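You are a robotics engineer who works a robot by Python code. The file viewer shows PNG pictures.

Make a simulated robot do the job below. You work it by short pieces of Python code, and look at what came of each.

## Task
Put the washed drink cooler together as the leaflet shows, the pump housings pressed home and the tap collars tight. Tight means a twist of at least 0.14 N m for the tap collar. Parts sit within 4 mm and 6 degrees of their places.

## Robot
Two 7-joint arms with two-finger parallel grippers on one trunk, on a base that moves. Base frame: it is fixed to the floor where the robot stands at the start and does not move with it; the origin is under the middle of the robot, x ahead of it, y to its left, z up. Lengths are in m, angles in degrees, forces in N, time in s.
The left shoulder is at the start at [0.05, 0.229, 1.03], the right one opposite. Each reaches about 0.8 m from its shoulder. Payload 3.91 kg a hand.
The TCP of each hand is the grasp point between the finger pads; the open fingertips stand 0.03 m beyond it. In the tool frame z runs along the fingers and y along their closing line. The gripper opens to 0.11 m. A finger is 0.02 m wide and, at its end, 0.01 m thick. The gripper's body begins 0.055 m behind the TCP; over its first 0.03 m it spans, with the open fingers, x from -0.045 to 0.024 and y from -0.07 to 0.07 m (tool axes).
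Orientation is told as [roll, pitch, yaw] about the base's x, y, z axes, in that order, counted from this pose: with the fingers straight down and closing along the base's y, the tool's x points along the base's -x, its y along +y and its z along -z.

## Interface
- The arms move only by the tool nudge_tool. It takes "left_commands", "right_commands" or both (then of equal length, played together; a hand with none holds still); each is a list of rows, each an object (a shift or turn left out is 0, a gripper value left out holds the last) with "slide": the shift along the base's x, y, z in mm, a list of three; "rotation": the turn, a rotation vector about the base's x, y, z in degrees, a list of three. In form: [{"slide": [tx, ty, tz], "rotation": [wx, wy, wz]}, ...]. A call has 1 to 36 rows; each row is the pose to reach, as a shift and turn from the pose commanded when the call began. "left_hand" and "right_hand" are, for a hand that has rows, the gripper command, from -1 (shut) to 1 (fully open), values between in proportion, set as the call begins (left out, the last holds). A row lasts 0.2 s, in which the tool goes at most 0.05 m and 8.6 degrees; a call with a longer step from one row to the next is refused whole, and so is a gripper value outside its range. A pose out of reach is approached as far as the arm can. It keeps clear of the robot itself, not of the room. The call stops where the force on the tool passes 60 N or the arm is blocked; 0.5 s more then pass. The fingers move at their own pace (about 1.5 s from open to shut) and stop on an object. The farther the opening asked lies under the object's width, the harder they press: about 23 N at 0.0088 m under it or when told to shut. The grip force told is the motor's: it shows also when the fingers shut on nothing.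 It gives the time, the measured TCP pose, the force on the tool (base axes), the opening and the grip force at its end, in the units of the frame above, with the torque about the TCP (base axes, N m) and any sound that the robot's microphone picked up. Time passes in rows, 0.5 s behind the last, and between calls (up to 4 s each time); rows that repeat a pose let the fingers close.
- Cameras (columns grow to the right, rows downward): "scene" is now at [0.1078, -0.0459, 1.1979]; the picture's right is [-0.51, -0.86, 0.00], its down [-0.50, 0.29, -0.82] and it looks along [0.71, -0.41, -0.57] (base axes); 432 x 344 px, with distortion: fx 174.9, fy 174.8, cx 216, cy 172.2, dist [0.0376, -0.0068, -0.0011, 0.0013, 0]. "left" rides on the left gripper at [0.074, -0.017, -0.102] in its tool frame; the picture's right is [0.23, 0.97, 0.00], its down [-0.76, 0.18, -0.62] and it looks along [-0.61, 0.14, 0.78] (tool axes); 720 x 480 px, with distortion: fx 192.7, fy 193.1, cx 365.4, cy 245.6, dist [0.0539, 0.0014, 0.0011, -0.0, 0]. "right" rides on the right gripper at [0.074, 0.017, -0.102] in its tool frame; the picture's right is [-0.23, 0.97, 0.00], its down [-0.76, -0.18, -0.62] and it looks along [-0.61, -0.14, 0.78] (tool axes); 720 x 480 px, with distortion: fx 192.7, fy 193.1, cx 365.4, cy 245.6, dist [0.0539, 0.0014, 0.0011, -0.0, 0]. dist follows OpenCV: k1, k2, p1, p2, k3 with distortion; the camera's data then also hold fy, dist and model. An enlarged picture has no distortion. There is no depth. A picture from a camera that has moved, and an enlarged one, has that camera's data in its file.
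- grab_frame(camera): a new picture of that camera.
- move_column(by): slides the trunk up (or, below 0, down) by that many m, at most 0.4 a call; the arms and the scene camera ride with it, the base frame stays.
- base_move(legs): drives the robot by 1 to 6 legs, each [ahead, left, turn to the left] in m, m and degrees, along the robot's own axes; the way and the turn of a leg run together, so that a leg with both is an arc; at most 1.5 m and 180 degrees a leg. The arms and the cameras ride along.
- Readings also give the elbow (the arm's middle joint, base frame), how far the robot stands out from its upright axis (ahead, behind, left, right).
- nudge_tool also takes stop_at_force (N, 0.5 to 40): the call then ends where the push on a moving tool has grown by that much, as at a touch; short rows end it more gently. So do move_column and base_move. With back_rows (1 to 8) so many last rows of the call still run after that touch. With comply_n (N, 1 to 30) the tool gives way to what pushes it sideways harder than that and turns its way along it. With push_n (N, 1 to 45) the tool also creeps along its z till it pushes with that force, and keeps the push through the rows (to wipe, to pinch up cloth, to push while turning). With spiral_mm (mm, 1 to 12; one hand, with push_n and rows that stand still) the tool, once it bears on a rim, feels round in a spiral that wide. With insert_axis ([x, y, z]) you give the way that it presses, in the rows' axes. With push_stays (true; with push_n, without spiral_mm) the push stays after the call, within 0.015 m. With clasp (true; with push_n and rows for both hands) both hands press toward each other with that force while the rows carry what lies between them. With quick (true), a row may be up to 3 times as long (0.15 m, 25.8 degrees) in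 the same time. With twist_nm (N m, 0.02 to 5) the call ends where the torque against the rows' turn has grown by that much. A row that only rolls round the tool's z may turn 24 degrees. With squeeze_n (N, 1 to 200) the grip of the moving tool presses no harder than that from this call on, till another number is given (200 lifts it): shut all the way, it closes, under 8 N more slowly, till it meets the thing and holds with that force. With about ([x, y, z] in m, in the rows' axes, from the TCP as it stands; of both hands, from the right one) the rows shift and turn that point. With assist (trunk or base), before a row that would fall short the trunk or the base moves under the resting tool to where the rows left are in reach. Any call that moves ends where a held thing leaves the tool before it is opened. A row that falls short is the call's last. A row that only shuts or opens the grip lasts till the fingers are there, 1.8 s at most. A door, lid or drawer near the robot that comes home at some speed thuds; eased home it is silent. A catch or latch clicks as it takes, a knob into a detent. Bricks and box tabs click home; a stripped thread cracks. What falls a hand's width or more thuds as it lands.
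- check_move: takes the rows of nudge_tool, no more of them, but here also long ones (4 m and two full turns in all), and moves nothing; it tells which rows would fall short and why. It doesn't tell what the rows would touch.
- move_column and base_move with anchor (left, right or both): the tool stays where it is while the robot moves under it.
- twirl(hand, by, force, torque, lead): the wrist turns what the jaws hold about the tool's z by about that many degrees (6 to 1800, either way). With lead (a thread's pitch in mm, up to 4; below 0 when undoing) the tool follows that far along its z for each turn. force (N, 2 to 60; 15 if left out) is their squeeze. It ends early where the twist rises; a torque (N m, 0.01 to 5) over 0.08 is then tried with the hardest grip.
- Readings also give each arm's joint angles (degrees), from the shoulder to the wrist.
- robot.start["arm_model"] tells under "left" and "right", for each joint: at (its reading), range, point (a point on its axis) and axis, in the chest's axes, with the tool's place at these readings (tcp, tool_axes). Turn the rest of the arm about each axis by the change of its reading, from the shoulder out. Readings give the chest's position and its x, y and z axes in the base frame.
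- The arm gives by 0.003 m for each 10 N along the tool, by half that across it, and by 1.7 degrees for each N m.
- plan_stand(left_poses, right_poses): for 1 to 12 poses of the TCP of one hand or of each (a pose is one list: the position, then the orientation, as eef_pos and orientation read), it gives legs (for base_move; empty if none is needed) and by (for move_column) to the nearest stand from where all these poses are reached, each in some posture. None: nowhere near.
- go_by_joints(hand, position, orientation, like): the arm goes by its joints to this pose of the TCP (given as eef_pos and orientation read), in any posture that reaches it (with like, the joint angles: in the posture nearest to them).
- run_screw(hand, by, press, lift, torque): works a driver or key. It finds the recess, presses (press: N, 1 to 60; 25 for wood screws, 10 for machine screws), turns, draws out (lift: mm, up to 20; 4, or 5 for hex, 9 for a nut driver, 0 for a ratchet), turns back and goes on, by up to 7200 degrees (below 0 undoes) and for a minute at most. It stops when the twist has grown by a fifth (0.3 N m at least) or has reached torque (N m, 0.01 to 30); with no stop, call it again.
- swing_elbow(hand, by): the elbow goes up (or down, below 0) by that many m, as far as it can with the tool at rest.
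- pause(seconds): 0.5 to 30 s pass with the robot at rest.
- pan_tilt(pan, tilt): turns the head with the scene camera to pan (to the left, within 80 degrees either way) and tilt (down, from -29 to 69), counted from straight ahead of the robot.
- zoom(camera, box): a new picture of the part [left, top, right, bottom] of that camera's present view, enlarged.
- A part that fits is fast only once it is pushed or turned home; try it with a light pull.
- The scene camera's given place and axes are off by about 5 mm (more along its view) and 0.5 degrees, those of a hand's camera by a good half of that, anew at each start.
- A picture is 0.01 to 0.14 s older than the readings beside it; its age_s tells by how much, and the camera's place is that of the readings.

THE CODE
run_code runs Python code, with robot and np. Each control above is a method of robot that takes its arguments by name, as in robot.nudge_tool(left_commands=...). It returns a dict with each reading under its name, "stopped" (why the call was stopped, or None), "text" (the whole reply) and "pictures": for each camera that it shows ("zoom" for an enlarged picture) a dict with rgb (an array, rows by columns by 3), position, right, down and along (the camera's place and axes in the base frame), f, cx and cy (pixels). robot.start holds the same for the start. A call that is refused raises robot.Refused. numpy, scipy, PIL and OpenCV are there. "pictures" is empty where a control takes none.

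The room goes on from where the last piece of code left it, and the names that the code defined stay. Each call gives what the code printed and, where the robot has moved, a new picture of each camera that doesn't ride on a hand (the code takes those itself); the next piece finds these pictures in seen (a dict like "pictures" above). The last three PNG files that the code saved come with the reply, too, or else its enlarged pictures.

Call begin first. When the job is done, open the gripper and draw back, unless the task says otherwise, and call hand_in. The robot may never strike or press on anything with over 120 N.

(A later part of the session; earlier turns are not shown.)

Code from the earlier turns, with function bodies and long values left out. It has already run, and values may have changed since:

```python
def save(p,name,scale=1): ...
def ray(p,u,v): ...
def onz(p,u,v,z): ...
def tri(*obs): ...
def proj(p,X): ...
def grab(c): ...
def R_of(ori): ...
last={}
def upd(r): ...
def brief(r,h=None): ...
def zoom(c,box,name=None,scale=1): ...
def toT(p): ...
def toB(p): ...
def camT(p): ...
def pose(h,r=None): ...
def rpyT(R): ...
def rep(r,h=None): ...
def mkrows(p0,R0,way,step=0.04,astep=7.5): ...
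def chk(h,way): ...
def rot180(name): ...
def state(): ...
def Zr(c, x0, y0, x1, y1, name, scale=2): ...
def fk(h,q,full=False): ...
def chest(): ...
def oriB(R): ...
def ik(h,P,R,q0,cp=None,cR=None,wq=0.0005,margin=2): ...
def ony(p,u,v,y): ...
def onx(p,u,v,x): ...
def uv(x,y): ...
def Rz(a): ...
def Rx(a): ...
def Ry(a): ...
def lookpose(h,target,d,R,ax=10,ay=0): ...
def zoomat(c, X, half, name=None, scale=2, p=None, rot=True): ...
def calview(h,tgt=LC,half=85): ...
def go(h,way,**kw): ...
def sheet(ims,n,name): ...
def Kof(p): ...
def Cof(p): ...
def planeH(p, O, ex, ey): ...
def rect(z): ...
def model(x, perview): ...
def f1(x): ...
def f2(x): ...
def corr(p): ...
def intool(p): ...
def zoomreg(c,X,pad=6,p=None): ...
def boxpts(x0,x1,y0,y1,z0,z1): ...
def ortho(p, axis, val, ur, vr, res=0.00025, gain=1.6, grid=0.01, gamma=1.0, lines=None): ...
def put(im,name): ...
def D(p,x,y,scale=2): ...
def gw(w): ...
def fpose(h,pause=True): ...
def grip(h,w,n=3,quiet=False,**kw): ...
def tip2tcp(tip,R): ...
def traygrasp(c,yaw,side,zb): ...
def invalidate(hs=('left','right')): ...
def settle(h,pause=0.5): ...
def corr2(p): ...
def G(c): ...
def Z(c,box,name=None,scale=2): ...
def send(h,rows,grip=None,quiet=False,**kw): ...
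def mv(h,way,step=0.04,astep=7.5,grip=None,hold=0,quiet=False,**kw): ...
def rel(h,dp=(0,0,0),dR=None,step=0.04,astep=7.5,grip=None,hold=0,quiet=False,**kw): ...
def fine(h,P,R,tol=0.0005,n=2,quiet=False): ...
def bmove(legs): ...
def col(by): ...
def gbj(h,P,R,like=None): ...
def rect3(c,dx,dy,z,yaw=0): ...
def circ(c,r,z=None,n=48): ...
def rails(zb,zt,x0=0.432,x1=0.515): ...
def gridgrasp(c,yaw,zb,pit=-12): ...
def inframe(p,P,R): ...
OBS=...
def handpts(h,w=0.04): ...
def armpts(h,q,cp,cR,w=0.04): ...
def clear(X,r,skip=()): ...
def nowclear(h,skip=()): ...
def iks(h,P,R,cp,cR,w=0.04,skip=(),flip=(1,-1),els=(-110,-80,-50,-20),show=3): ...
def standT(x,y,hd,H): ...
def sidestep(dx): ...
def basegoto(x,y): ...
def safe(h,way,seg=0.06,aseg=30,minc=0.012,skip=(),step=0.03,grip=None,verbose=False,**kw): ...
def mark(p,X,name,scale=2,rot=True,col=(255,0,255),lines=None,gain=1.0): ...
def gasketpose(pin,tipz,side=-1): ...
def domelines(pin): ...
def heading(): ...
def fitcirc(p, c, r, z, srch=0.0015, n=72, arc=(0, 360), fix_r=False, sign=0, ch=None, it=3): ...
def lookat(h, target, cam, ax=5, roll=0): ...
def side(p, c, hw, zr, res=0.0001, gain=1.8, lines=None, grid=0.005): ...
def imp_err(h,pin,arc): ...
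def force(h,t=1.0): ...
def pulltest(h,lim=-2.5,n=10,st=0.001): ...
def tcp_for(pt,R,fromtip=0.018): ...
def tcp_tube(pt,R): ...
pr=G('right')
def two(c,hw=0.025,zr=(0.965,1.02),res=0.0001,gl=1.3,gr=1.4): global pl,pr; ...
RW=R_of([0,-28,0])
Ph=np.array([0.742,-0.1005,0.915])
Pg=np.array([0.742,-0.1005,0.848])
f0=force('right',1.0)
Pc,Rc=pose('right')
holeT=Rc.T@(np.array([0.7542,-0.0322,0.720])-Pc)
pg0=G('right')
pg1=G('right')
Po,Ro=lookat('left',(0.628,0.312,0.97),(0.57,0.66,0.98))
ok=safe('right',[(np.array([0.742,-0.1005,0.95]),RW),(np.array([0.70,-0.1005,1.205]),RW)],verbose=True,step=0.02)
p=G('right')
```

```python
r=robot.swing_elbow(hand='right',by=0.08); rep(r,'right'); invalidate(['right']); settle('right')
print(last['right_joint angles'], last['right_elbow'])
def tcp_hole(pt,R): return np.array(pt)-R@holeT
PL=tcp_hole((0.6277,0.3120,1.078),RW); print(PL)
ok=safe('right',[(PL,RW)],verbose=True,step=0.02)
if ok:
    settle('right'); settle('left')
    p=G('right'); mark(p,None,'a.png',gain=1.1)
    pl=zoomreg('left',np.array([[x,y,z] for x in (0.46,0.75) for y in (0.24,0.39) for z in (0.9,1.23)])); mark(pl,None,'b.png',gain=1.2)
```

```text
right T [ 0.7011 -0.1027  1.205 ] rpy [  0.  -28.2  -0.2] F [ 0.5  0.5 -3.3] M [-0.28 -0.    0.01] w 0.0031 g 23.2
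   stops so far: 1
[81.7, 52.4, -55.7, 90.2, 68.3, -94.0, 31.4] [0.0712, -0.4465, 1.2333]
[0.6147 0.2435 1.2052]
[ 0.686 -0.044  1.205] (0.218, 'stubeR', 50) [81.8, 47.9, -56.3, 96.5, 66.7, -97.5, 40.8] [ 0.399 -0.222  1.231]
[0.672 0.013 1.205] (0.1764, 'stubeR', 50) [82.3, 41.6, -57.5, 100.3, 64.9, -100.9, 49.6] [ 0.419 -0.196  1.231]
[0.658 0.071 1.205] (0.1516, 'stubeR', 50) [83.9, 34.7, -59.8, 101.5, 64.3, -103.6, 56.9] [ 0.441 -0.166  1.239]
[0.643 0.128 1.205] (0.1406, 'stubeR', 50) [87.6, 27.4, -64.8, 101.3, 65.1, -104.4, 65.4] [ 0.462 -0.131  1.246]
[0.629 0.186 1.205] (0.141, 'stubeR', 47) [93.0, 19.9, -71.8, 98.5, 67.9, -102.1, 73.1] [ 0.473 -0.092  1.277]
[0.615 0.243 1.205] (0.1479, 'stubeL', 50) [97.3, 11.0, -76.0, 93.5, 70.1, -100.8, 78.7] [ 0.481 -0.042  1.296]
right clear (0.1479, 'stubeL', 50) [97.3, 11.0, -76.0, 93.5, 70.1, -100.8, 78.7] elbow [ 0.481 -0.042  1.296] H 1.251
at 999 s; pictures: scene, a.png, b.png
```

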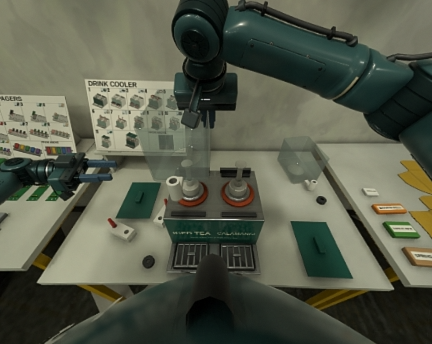

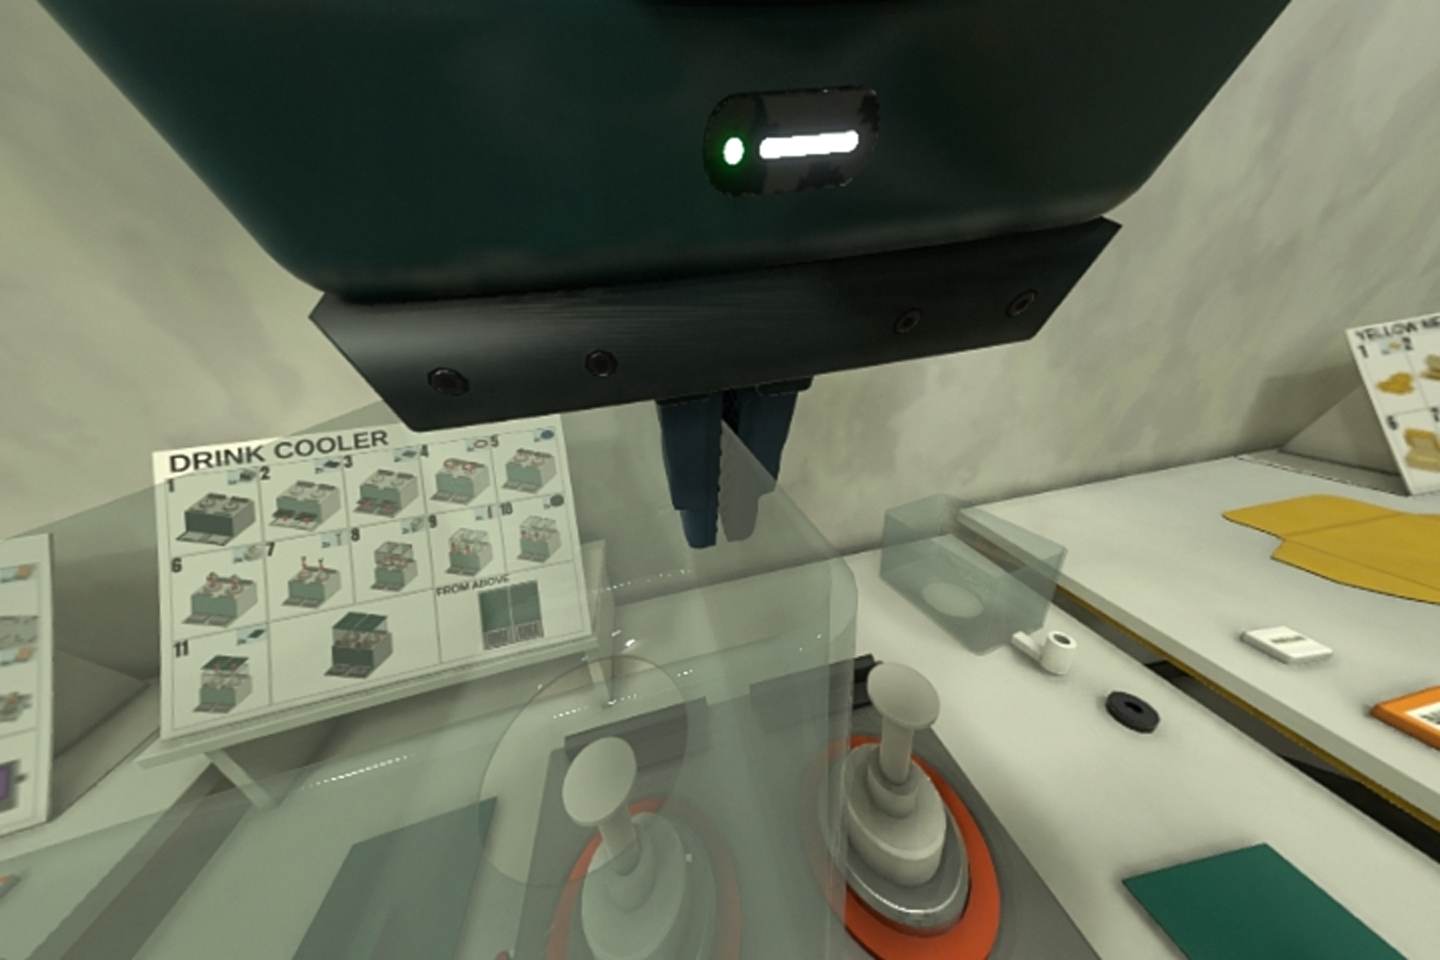

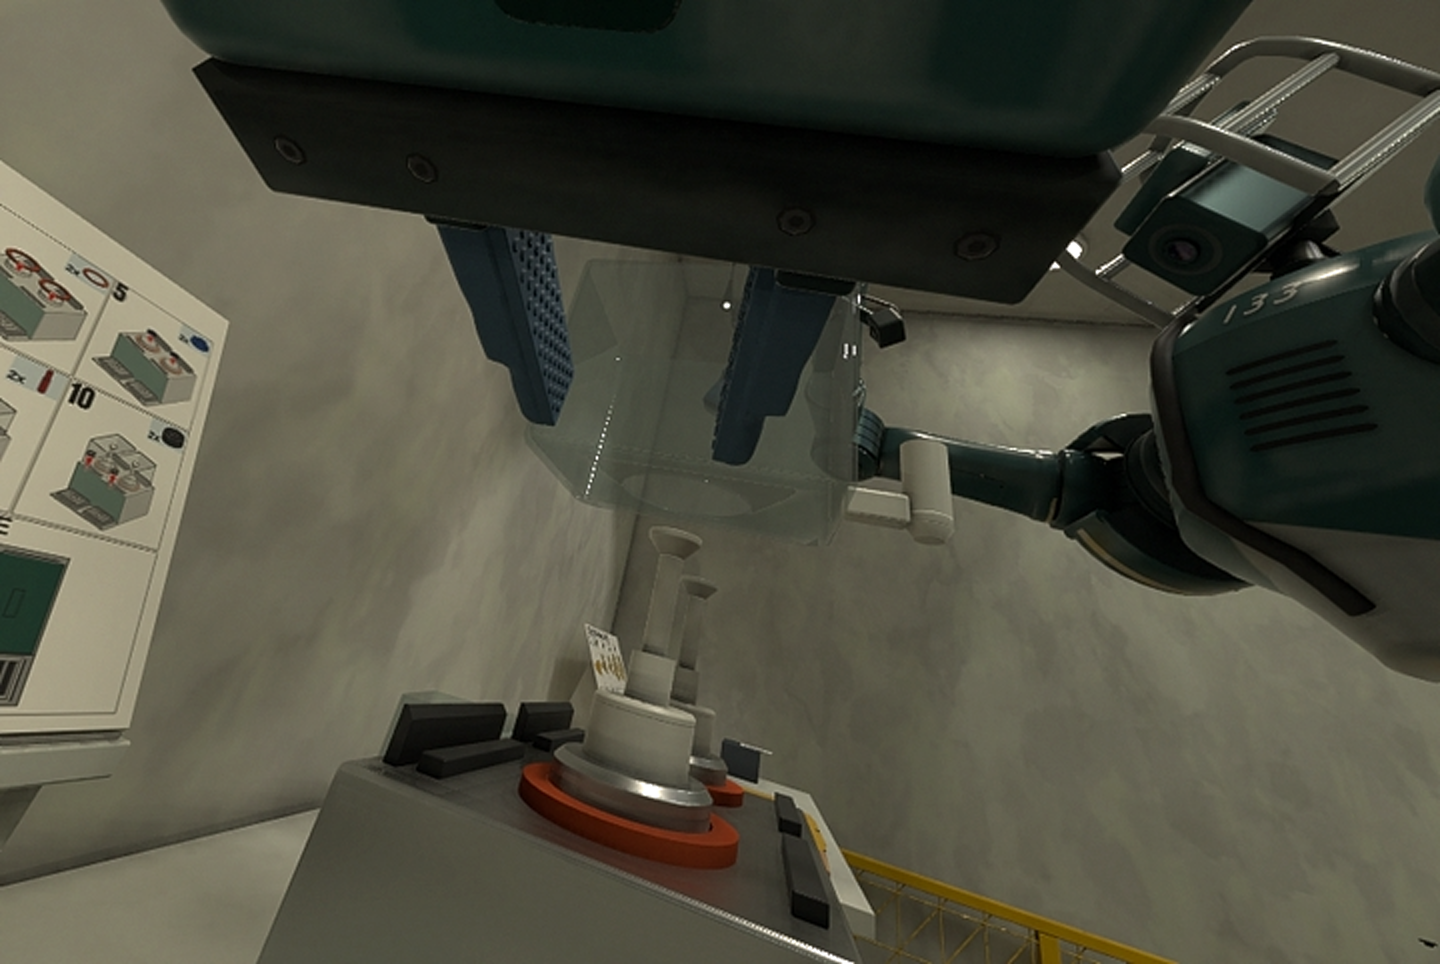

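```python
PL2=tcp_hole((0.6277,0.3120,0.942),RW)
mv('right',(PL2,RW),step=0.006,stop_at_force=3)
settle('right'); fine('right',PL2,RW)
def bowlviews(c,zf):
    global pr,pl
    pr=zoomreg('right',np.array([[c[0]+dx,c[1]+dy,z] for dx in(-0.06,0.06) for dy in (-0.06,0.06) for z in (0.91,0.95)]))
    put(ortho(pr,'z',zf+0.002,(c[1]-0.07,c[1]+0.07),(c[0]-0.07,c[0]+0.07),res=0.0002,gain=1.4),'a.png')
    put(ortho(pr,'z',0.921,(c[1]-0.07,c[1]+0.07),(c[0]-0.07,c[0]+0.07),res=0.0002,gain=1.4),'b.png')
    pl=zoomreg('left',np.array([[x,c[1]+y,z] for x in (0.5,0.75) for y in (-0.07,0.07) for z in (0.9,0.98)]))
    put(side(pl,c,0.13,(0.89,0.99),res=0.0002,gain=1.6),'c.png')
bowlviews((0.6277,0.3120),0.942)
```

```text
right T [0.6135 0.2425 1.0703] rpy [ -0.  -28.1   0.2] F [-0.   0.1 -4.2] M [-0.29  0.05  0.04] w 0.0031 g 23.0
   right joints allow a turn about the tool's z of: [120.0, -270.0] | stops so far: 1
right at [0.6147 0.2437 1.0695] [  0.  -28.1   0.1] err mm [ 0.  -0.2 -0.3]
view heading -80.3 left dir [0.99 0.17]
at 1007 s; pictures: scene, a.png, b.png, c.png
```

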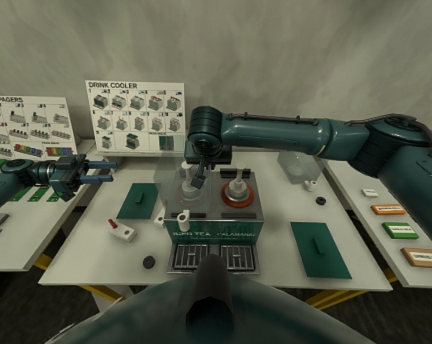

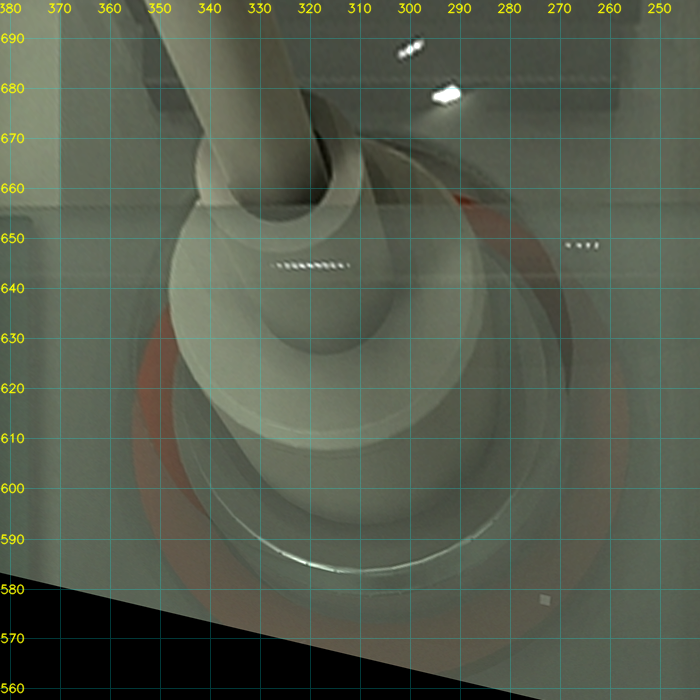

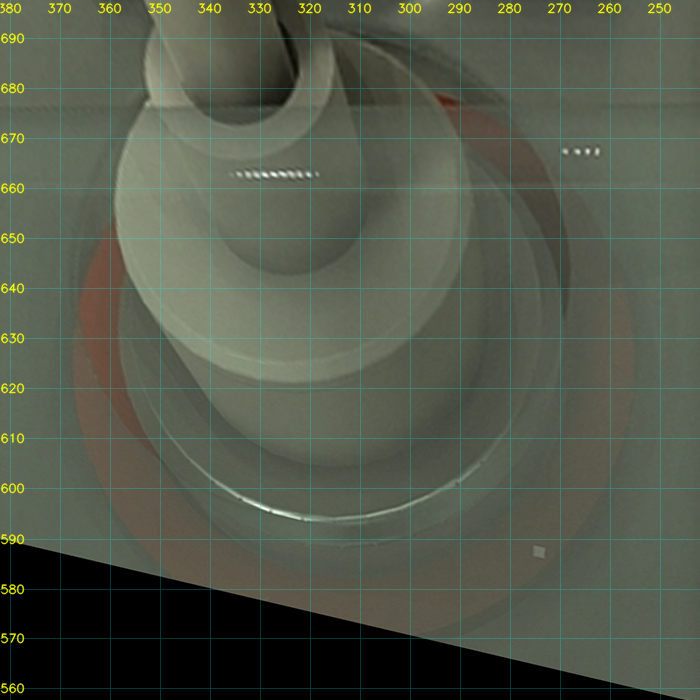

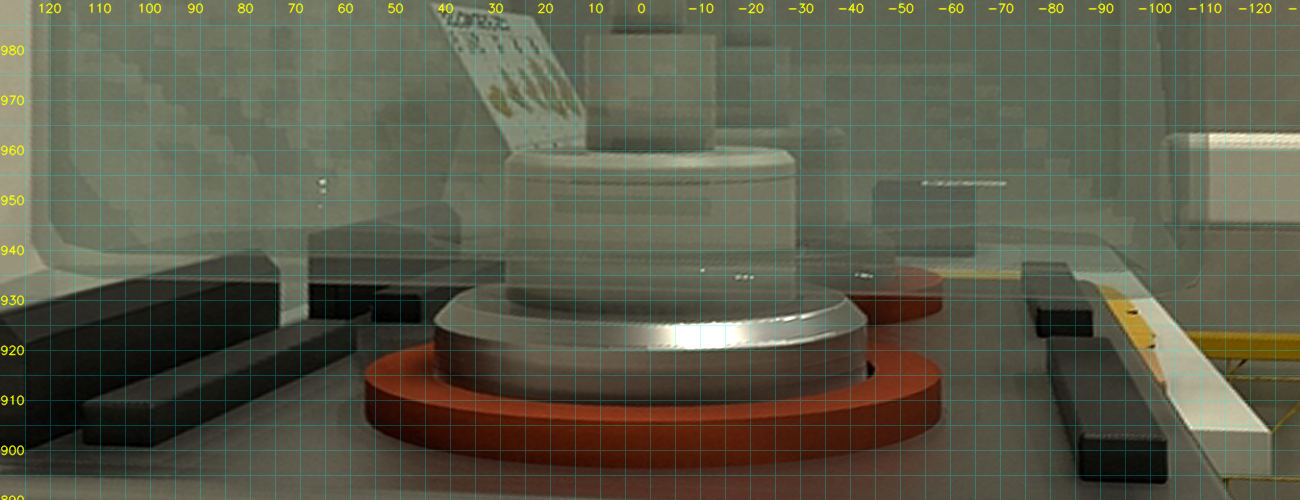

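```python
for nm,c,r,z,arc in [('hole top',(0.6277,0.3115),0.044,0.945,(200,360)),('hole',(0.6277,0.3115),0.044,0.945,(0,360)),('neck',(0.6277,0.312),0.013,0.9835,(90,270)),('gasket',(0.6277,0.312),0.0575,0.918,(60,300)),('hous',(0.6277,0.312),0.029,0.957,(60,130))]:
    try: print(nm,fitcirc(pr,c,r,z,srch=0.002,arc=arc,fix_r=(nm!='hole')))
    except Exception as e: print(nm,e)
def c3(c,r,z,n=90): return np.array([[c[0]+r*np.cos(a),c[1]+r*np.sin(a),z] for a in np.linspace(0,2*np.pi,n)])
c=(0.6277,0.3120)
mark(pr,None,'a.png',gain=1.5,lines=[c3(c,0.044,0.945),c3(c,0.013,0.9835),c3(c,0.0575,0.918)])
mark(pr,None,'b.png',gain=1.5)
```

```text
hole top (array([0.6273, 0.3117]), 0.044, 0.20401403852101588)
hole (array([0.6273, 0.3116]), np.float64(0.044012049893435684), 0.1219051908060259)
neck (array([0.6284, 0.3124]), 0.013, 0.06528158501587673)
gasket (array([0.6281, 0.3121]), 0.0575, 0.2004716571947241)
hous (array([0.6294, 0.3132]), 0.029, 0.06612283981621307)
at 1007 s; pictures: a.png, b.png
```

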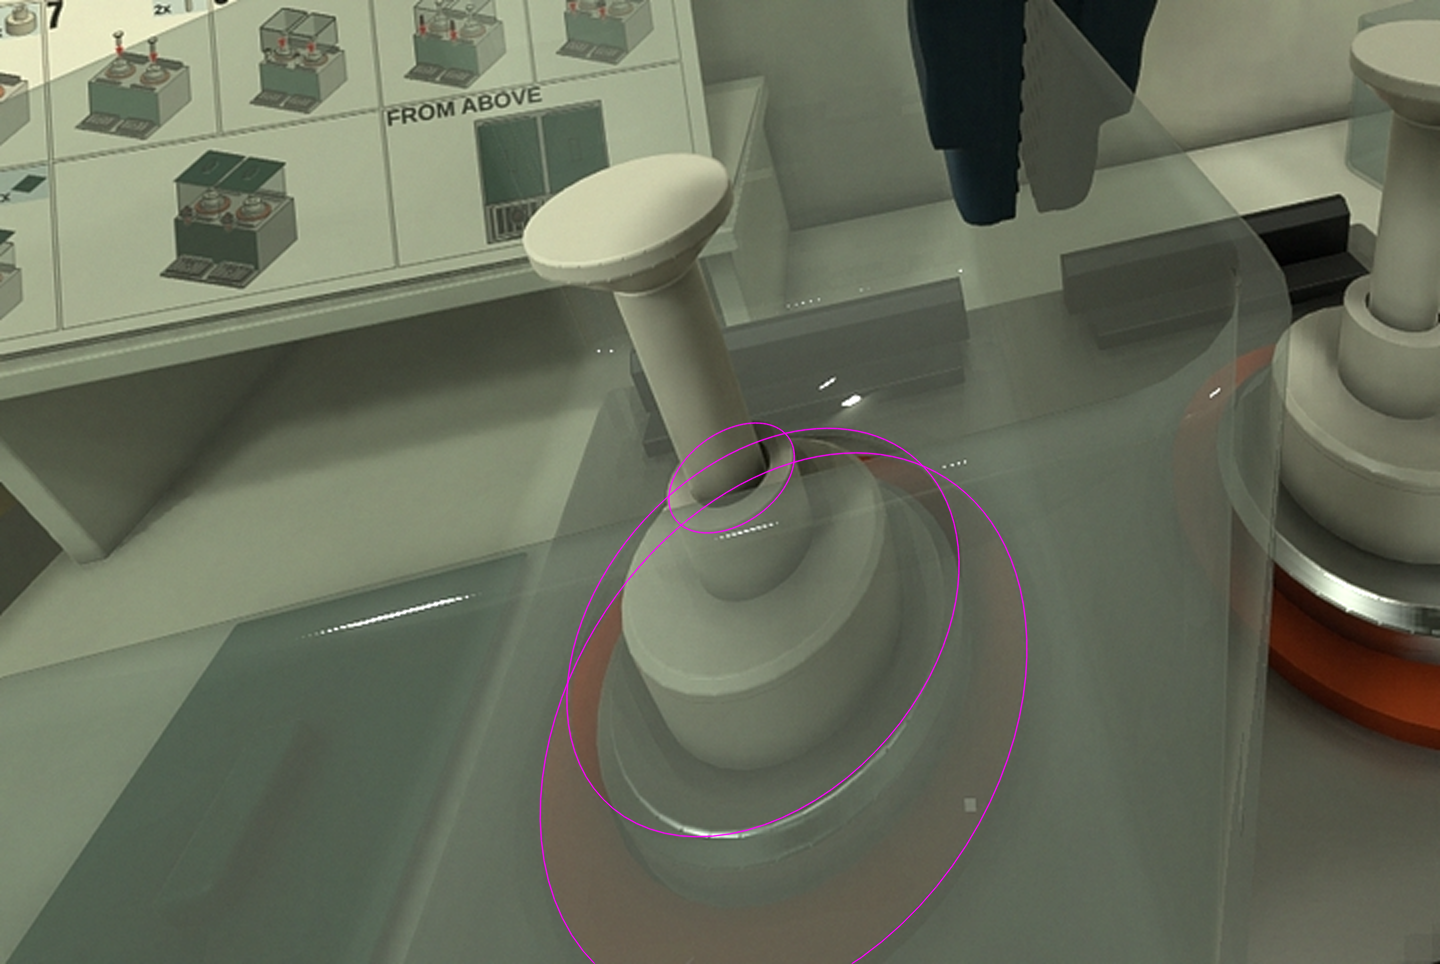

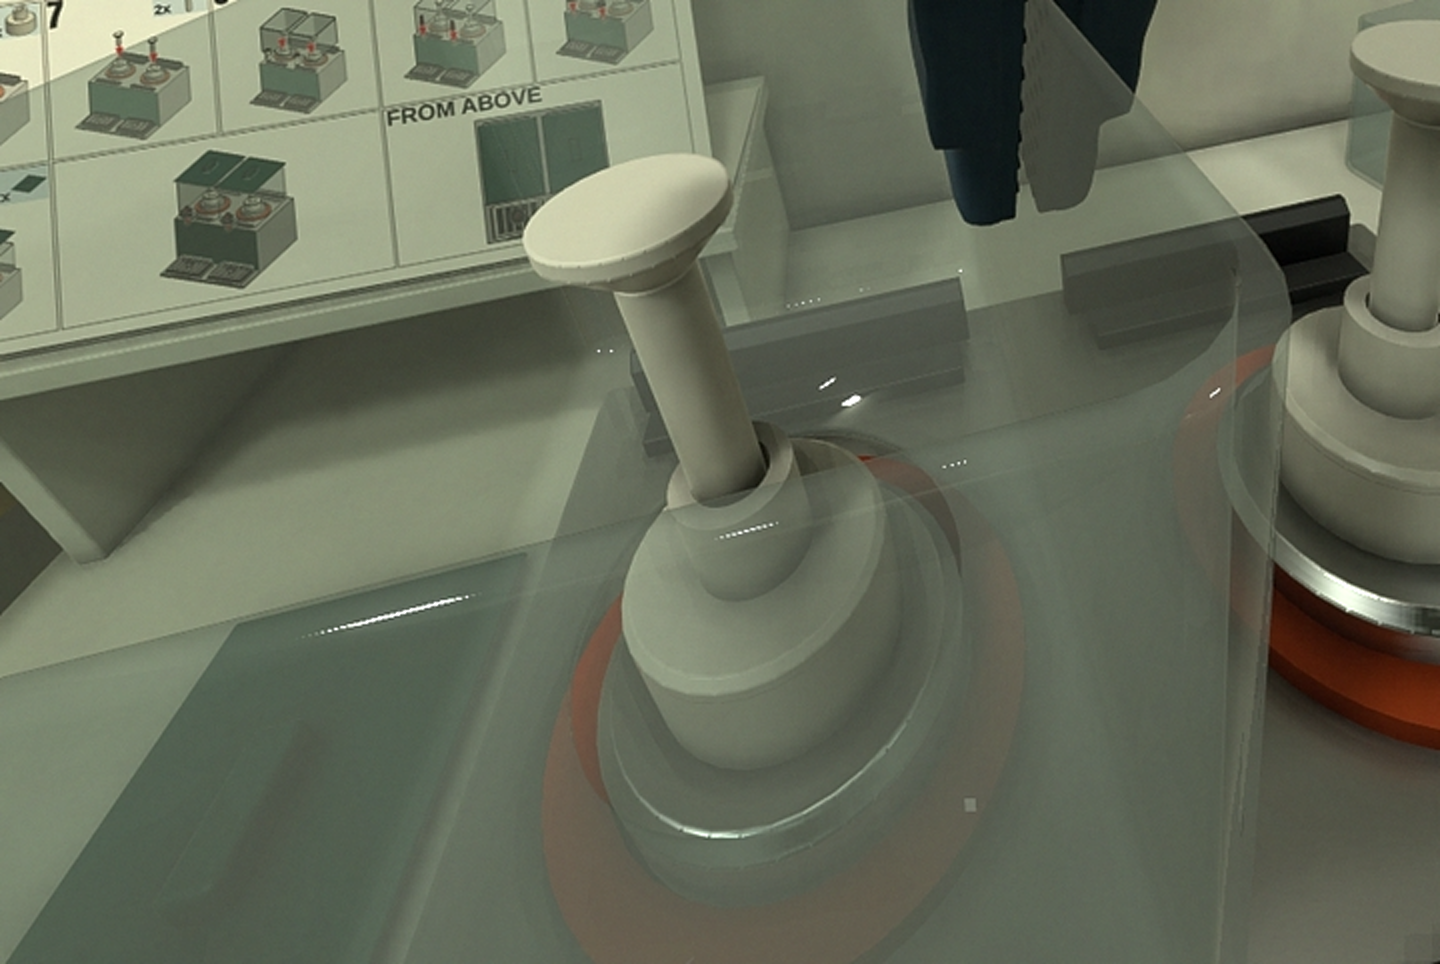

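```python
P5=pose('right')[0]+np.array([0.0008,0.0007,0])
r=mv('right',[(P5+[0,0,-0.004],RW),(P5+[0,0,-0.030],RW)],step=0.002,stop_at_force=4)
settle('right'); print(P5,pose('right')[0], force('right',0.6))
Pc,Rc=pose('right'); print('floor',Pc+Rc@holeT)
pl=zoomreg('left',np.array([[x,c[1]+y,z] for x in (0.5,0.75) for y in (-0.07,0.07) for z in (0.9,0.98)]))
put(side(pl,c,0.13,(0.89,0.99),res=0.0002,gain=1.6),'c.png')
```

```text
right T [0.6154 0.2446 1.0561] rpy [ -0.  -28.   -0.1] F [-0.8 -0.5 -4.5] M [-0.32  0.12  0.02] w 0.0031 g 23.4
STOPPED stopped in row 9 (right hand): the force on the tool changed by as much as was asked; the commanded pose now lies on the row's line, as far along as the tool got
   right joints allow a turn about the tool's z of: [140.0, -270.0] | stops so far: 1 | stopped in row 9 (right hand): the force on the tool changed by as much as was asked; the commanded pose now lies on the row's line, as far along as the tool got
[0.6166 0.2448 1.0695] [0.6156 0.2444 1.0561] (array([-1.3893,  0.6927, -3.8   ]), array([-0.2761,  0.1103,  0.07  ]))
floor [0.6285 0.3129 0.9289]
view heading -80.3 left dir [0.99 0.17]
at 1010 s; pictures: scene, c.png
```

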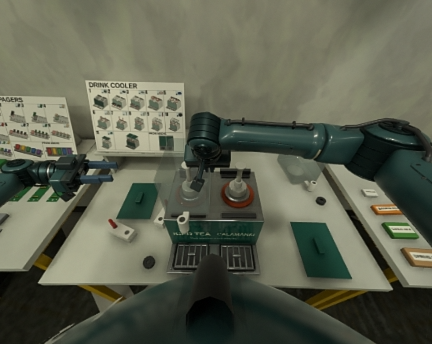

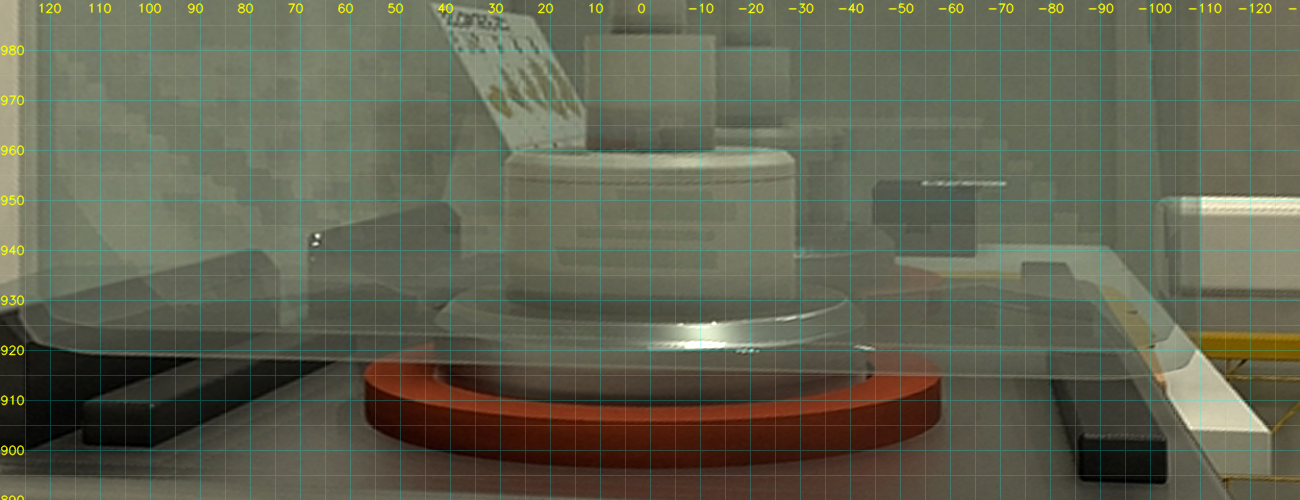

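```python
P6=pose('right')[0]+np.array([-0.0009,0,0])
r=mv('right',[(P6+[0,0,0],RW),(P6+[0,0,-0.016],RW)],step=0.0015,stop_at_force=4.5)
settle('right'); print(P6,pose('right')[0], force('right',0.6))
Pc,Rc=pose('right'); print('floor',Pc+Rc@holeT)
pl=zoomreg('left',np.array([[x,c[1]+y,z] for x in (0.5,0.75) for y in (-0.07,0.07) for z in (0.9,0.98)]))
put(side(pl,c,0.13,(0.89,0.99),res=0.0002,gain=1.6),'c.png')
```

```text
right T [0.615  0.2451 1.0472] rpy [  0.1 -27.9  -0.2] F [ 0.6  0.  -2.7] M [-0.26 -0.07  0.03] w 0.0031 g 22.7
STOPPED stopped in row 12 (right hand): the force on the tool changed by as much as was asked; the commanded pose now lies on the row's line, as far along as the tool got
   right joints allow a turn about the tool's z of: [140.0, -270.0] | stops so far: 1 | stopped in row 12 (right hand): the force on the tool changed by as much as was asked; the commanded pose now lies on the row's line, as far along as the tool got
[0.6147 0.2444 1.0561] [0.615  0.245  1.0472] (array([ 0.0838, -0.2073, -3.7   ]), array([-0.2527,  0.0763,  0.01  ]))
floor [0.6281 0.3137 0.9201]
view heading -80.3 left dir [0.99 0.17]
at 1014 s; pictures: scene, c.png
```

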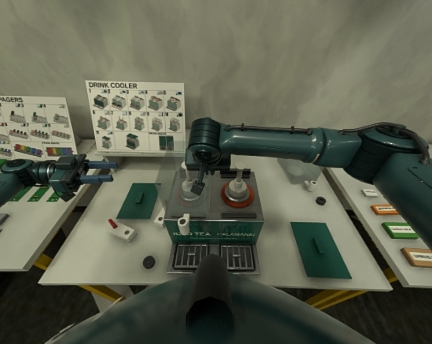

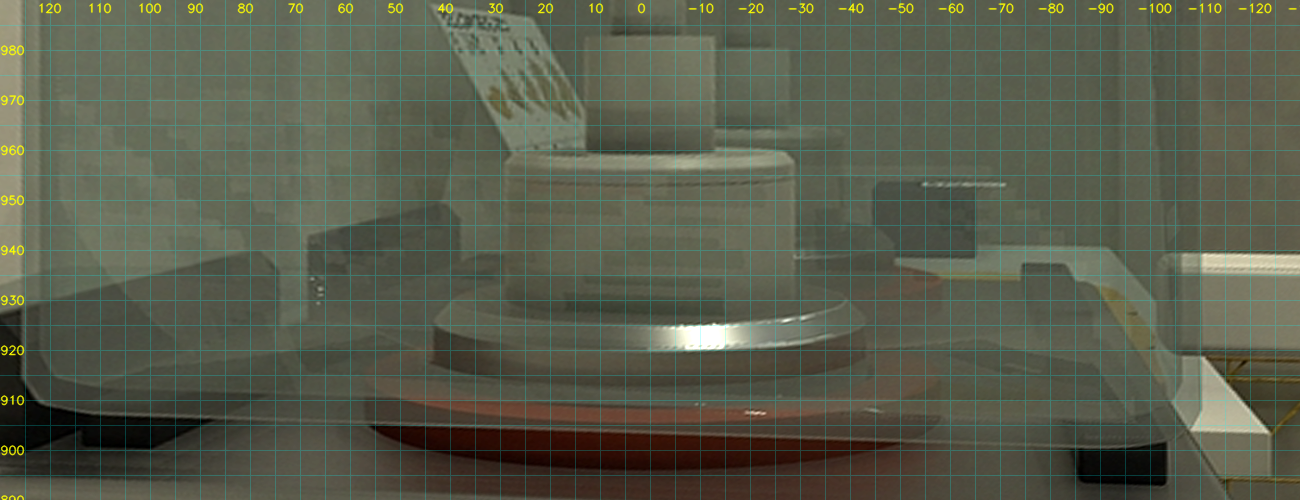

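```python
for i in range(4):
    rel('right',(0,0,-0.0013),step=0.0013,hold=2,quiet=True)
    f,m=force('right',0.6); print(i,f,m,pose('right')[0])
    if f[2]>1.5: break
pl=zoomreg('left',np.array([[x,c[1]+y,z] for x in (0.5,0.75) for y in (-0.07,0.07) for z in (0.9,0.98)]))
put(side(pl,c,0.13,(0.89,0.99),res=0.0002,gain=1.6),'c.png')
```

```text
0 [ 0.3746 -2.598   0.8   ] [-0.3101  0.0869  0.    ] [0.615  0.245  1.0472]
1 [ 0.7498 -0.6617  3.9   ] [-0.2704  0.1319 -0.01  ] [0.615  0.245  1.0472]
view heading -80.3 left dir [0.99 0.17]
at 1017 s; pictures: scene, c.png
```

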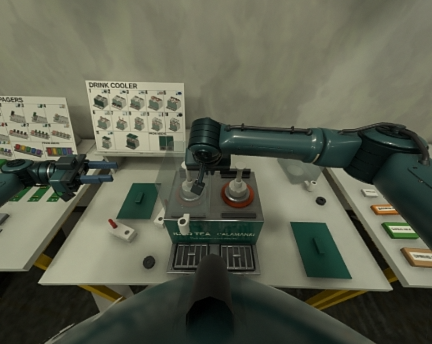

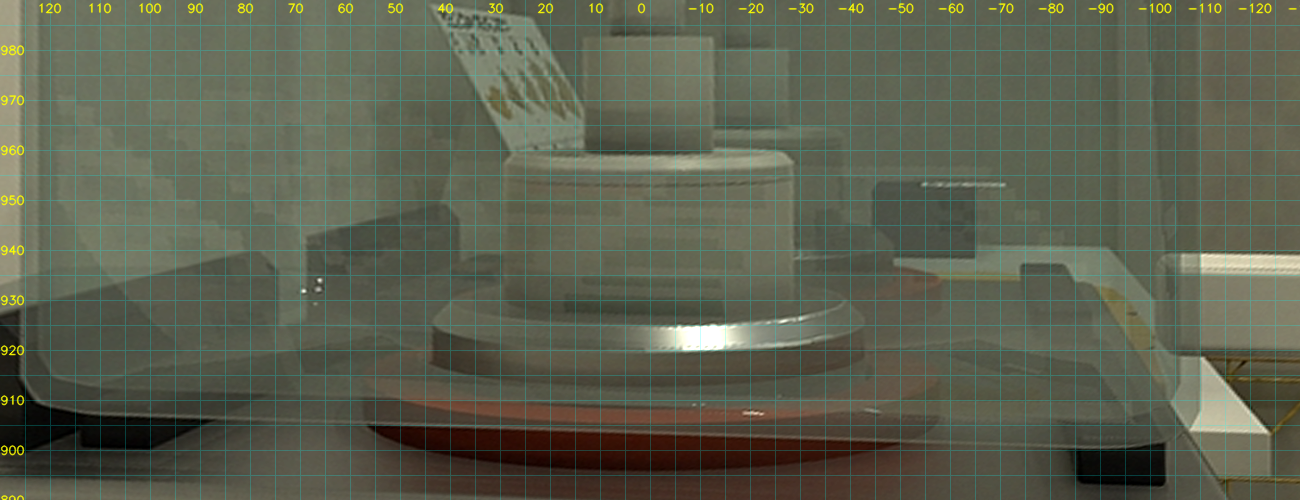

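```python
rel('right',(0,0,0.001),step=0.001,hold=1,quiet=True)
grip('right',0.010,n=3); grip('right',0.03,n=2); invalidate(['right']); settle('right')
rel('right',(-0.005,0,0.075),step=0.01,stop_at_force=3)
OBS['bowlL']=(0.527,0.729,0.241,0.383,0.917,1.068); OBS['tapL']=(0.465,0.53,0.298,0.326,0.917,0.975)
settle('right')
p=G('right'); mark(p,None,'a.png',gain=1.1)
put(ortho(p,'z',1.066,(0.22,0.40),(0.5,0.76),res=0.0003,gain=1.5),'b.png')
pl=zoomreg('left',np.array([[x,c[1]+y,z] for x in (0.45,0.75) for y in (-0.07,0.07) for z in (0.9,1.08)]))
put(ortho(pl,'y',0.382,(0.45,0.76),(0.89,1.09),res=0.00025,gain=1.6),'c.png')
```

```text
right T [0.615  0.2448 1.0472] rpy [  0.1 -27.9  -0.2] F [-0.6  1.   0.2] M [-0.03  0.01  0.04] w 0.0099 g 0.1
   right joints allow a turn about the tool's z of: [140.0, -270.0] | stops so far: 1
right T [0.615  0.2448 1.0472] rpy [  0.1 -27.9  -0.2] F [ 0.2 -0.1  0.5] M [ 0.01 -0.01 -0.02] w 0.0295 g 0.0
   right joints allow a turn about the tool's z of: [140.0, -270.0] | stops so far: 1
right T [0.6092 0.2463 1.1202] rpy [  0.1 -27.9  -0.2] F [-1.2  0.3  0.1] M [ 0.01  0.01 -0.01] w 0.0295 g 0.0
   right joints allow a turn about the tool's z of: [100.0, -260.0] | stops so far: 1
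at 1025 s; pictures: scene, a.png, b.png, c.png
```

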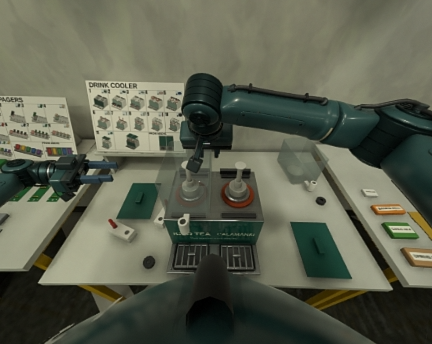

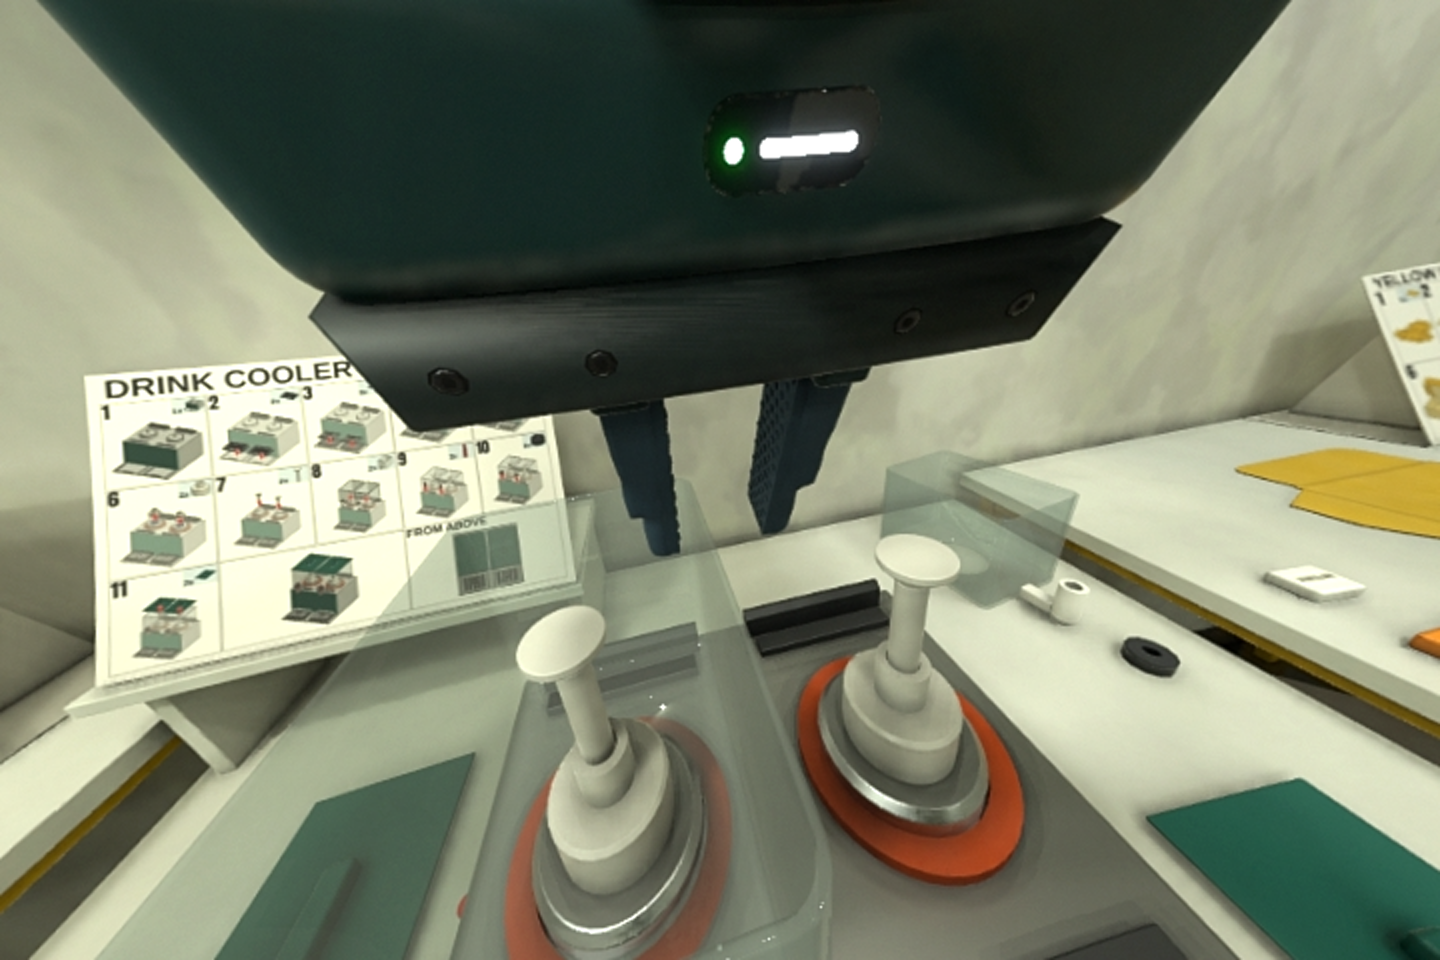

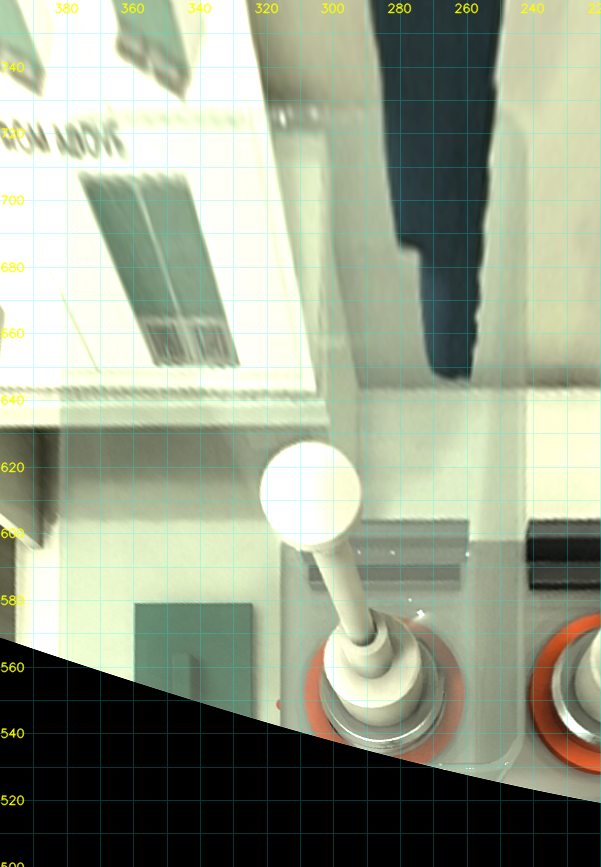

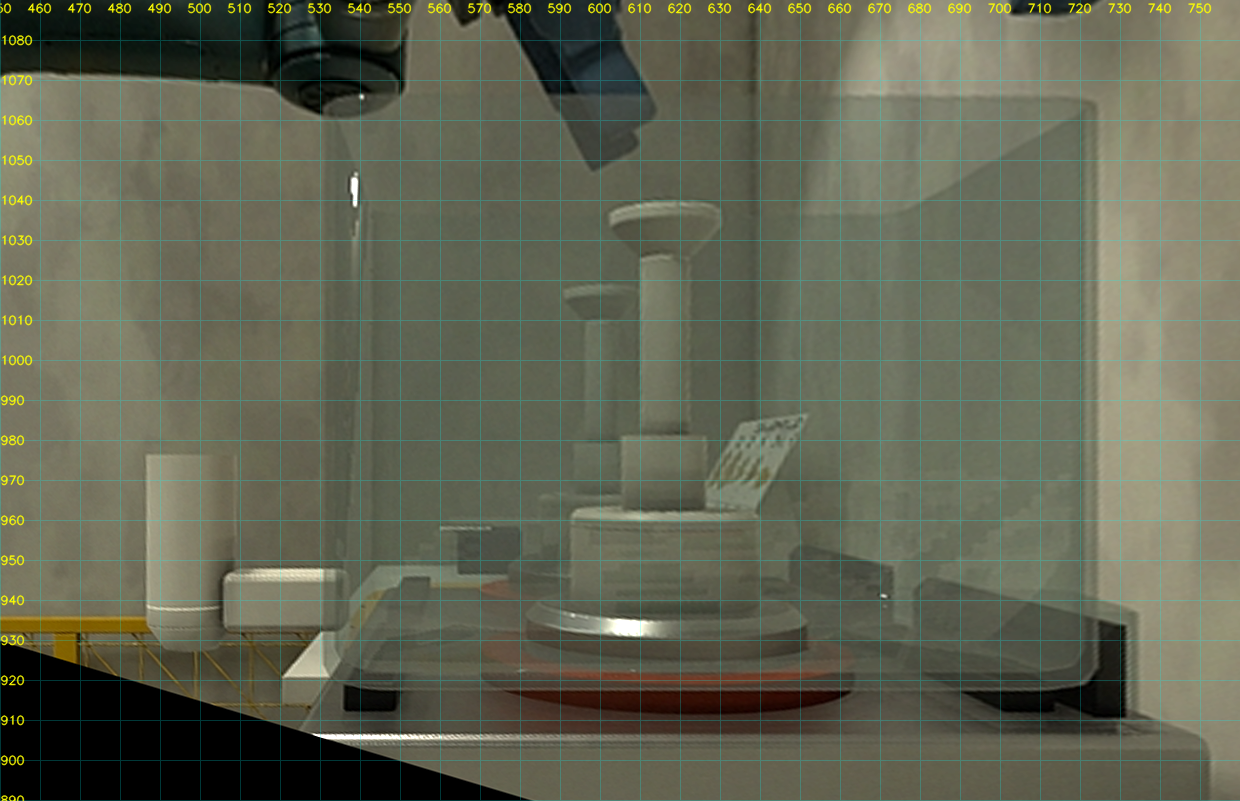

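```python
print(last['stands out'])
ok=safe('right',[(np.array([0.61,0.24,1.14]),RW),(np.array([0.64,0.0,1.14]),RW)],grip=gw(0.11))
ok2=safe('left',[(np.array([0.56,0.58,1.15]),R_of([0,-65,-40])),(np.array([0.52,0.60,1.20]),R_of([0,-60,0]))])
print(ok,ok2)
```

```text
[0.532, 0.295, 0.561, 0.328]
right clear (0.1007, 'stubeR', 50) [82.8, 52.6, -71.5, 110.8, 67.0, -87.8, 55.8] elbow [ 0.382 -0.24   1.238] H 1.256
left clear (0.2184, 'bowlL', 47) [-42.2, 71.1, 60.0, 140.8, 58.6, -61.4, 38.3] elbow [0.119 0.748 1.187] H 1.255
True True
at 1036 s; pictures: scene
```

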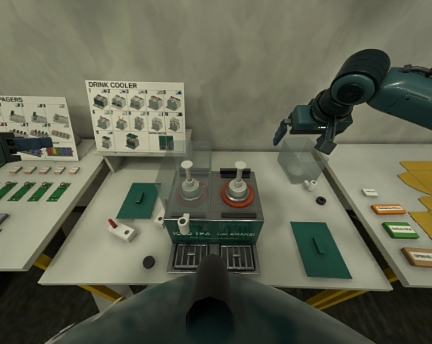

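```python
basegoto(0.125,0.0)
basegoto(0.175,0.0)
print(pose('right')[0],pose('left')[0])
Rs=R_of([0,-20,5])
ok=safe('right',[(np.array([0.82,-0.22,1.02]),Rs)],verbose=True)
if ok:
    settle('right')
    B2=boxpts(0.79,1.08,-0.33,-0.1,0.72,0.875)
    q1=zoomreg('right',B2); mark(q1,None,'a.png',gain=1.3)
    put(ortho(q1,'z',0.868,(-0.33,-0.10),(0.80,1.10),res=0.0003,gain=1.4),'b.png')
    put(ortho(q1,'z',0.722,(-0.33,-0.10),(0.78,1.08),res=0.0003,gain=1.4),'c.png')
```

```text
base [ 0.1261 -0.0005  1.2555] heading 0.8 None
  took 2.4
base [0.175  0.0004 1.2542] heading 0.9 None
  took 1.2
[ 0.6937 -0.2212  1.1401] [0.5708 0.3801 1.1992]
[ 0.735 -0.22   1.1  ] (0.2414, 'bowl2', 47) [83.0, 47.9, -77.6, 99.0, 67.5, -81.1, 49.4] [ 0.452 -0.443  1.232]
[ 0.777 -0.22   1.06 ] (0.1892, 'bowl2', 47) [80.2, 41.6, -78.6, 85.0, 67.7, -76.9, 41.0] [ 0.472 -0.416  1.218]
[ 0.82 -0.22  1.02] (0.14, 'bowl2', 47) [78.0, 33.1, -78.8, 67.0, 69.2, -72.6, 30.1] [ 0.497 -0.376  1.205]
right clear (0.14, 'bowl2', 47) [78.0, 33.1, -78.8, 67.0, 69.2, -72.6, 30.1] elbow [ 0.497 -0.376  1.205] H 1.254
at 1043 s; pictures: scene, a.png, b.png, c.png
```

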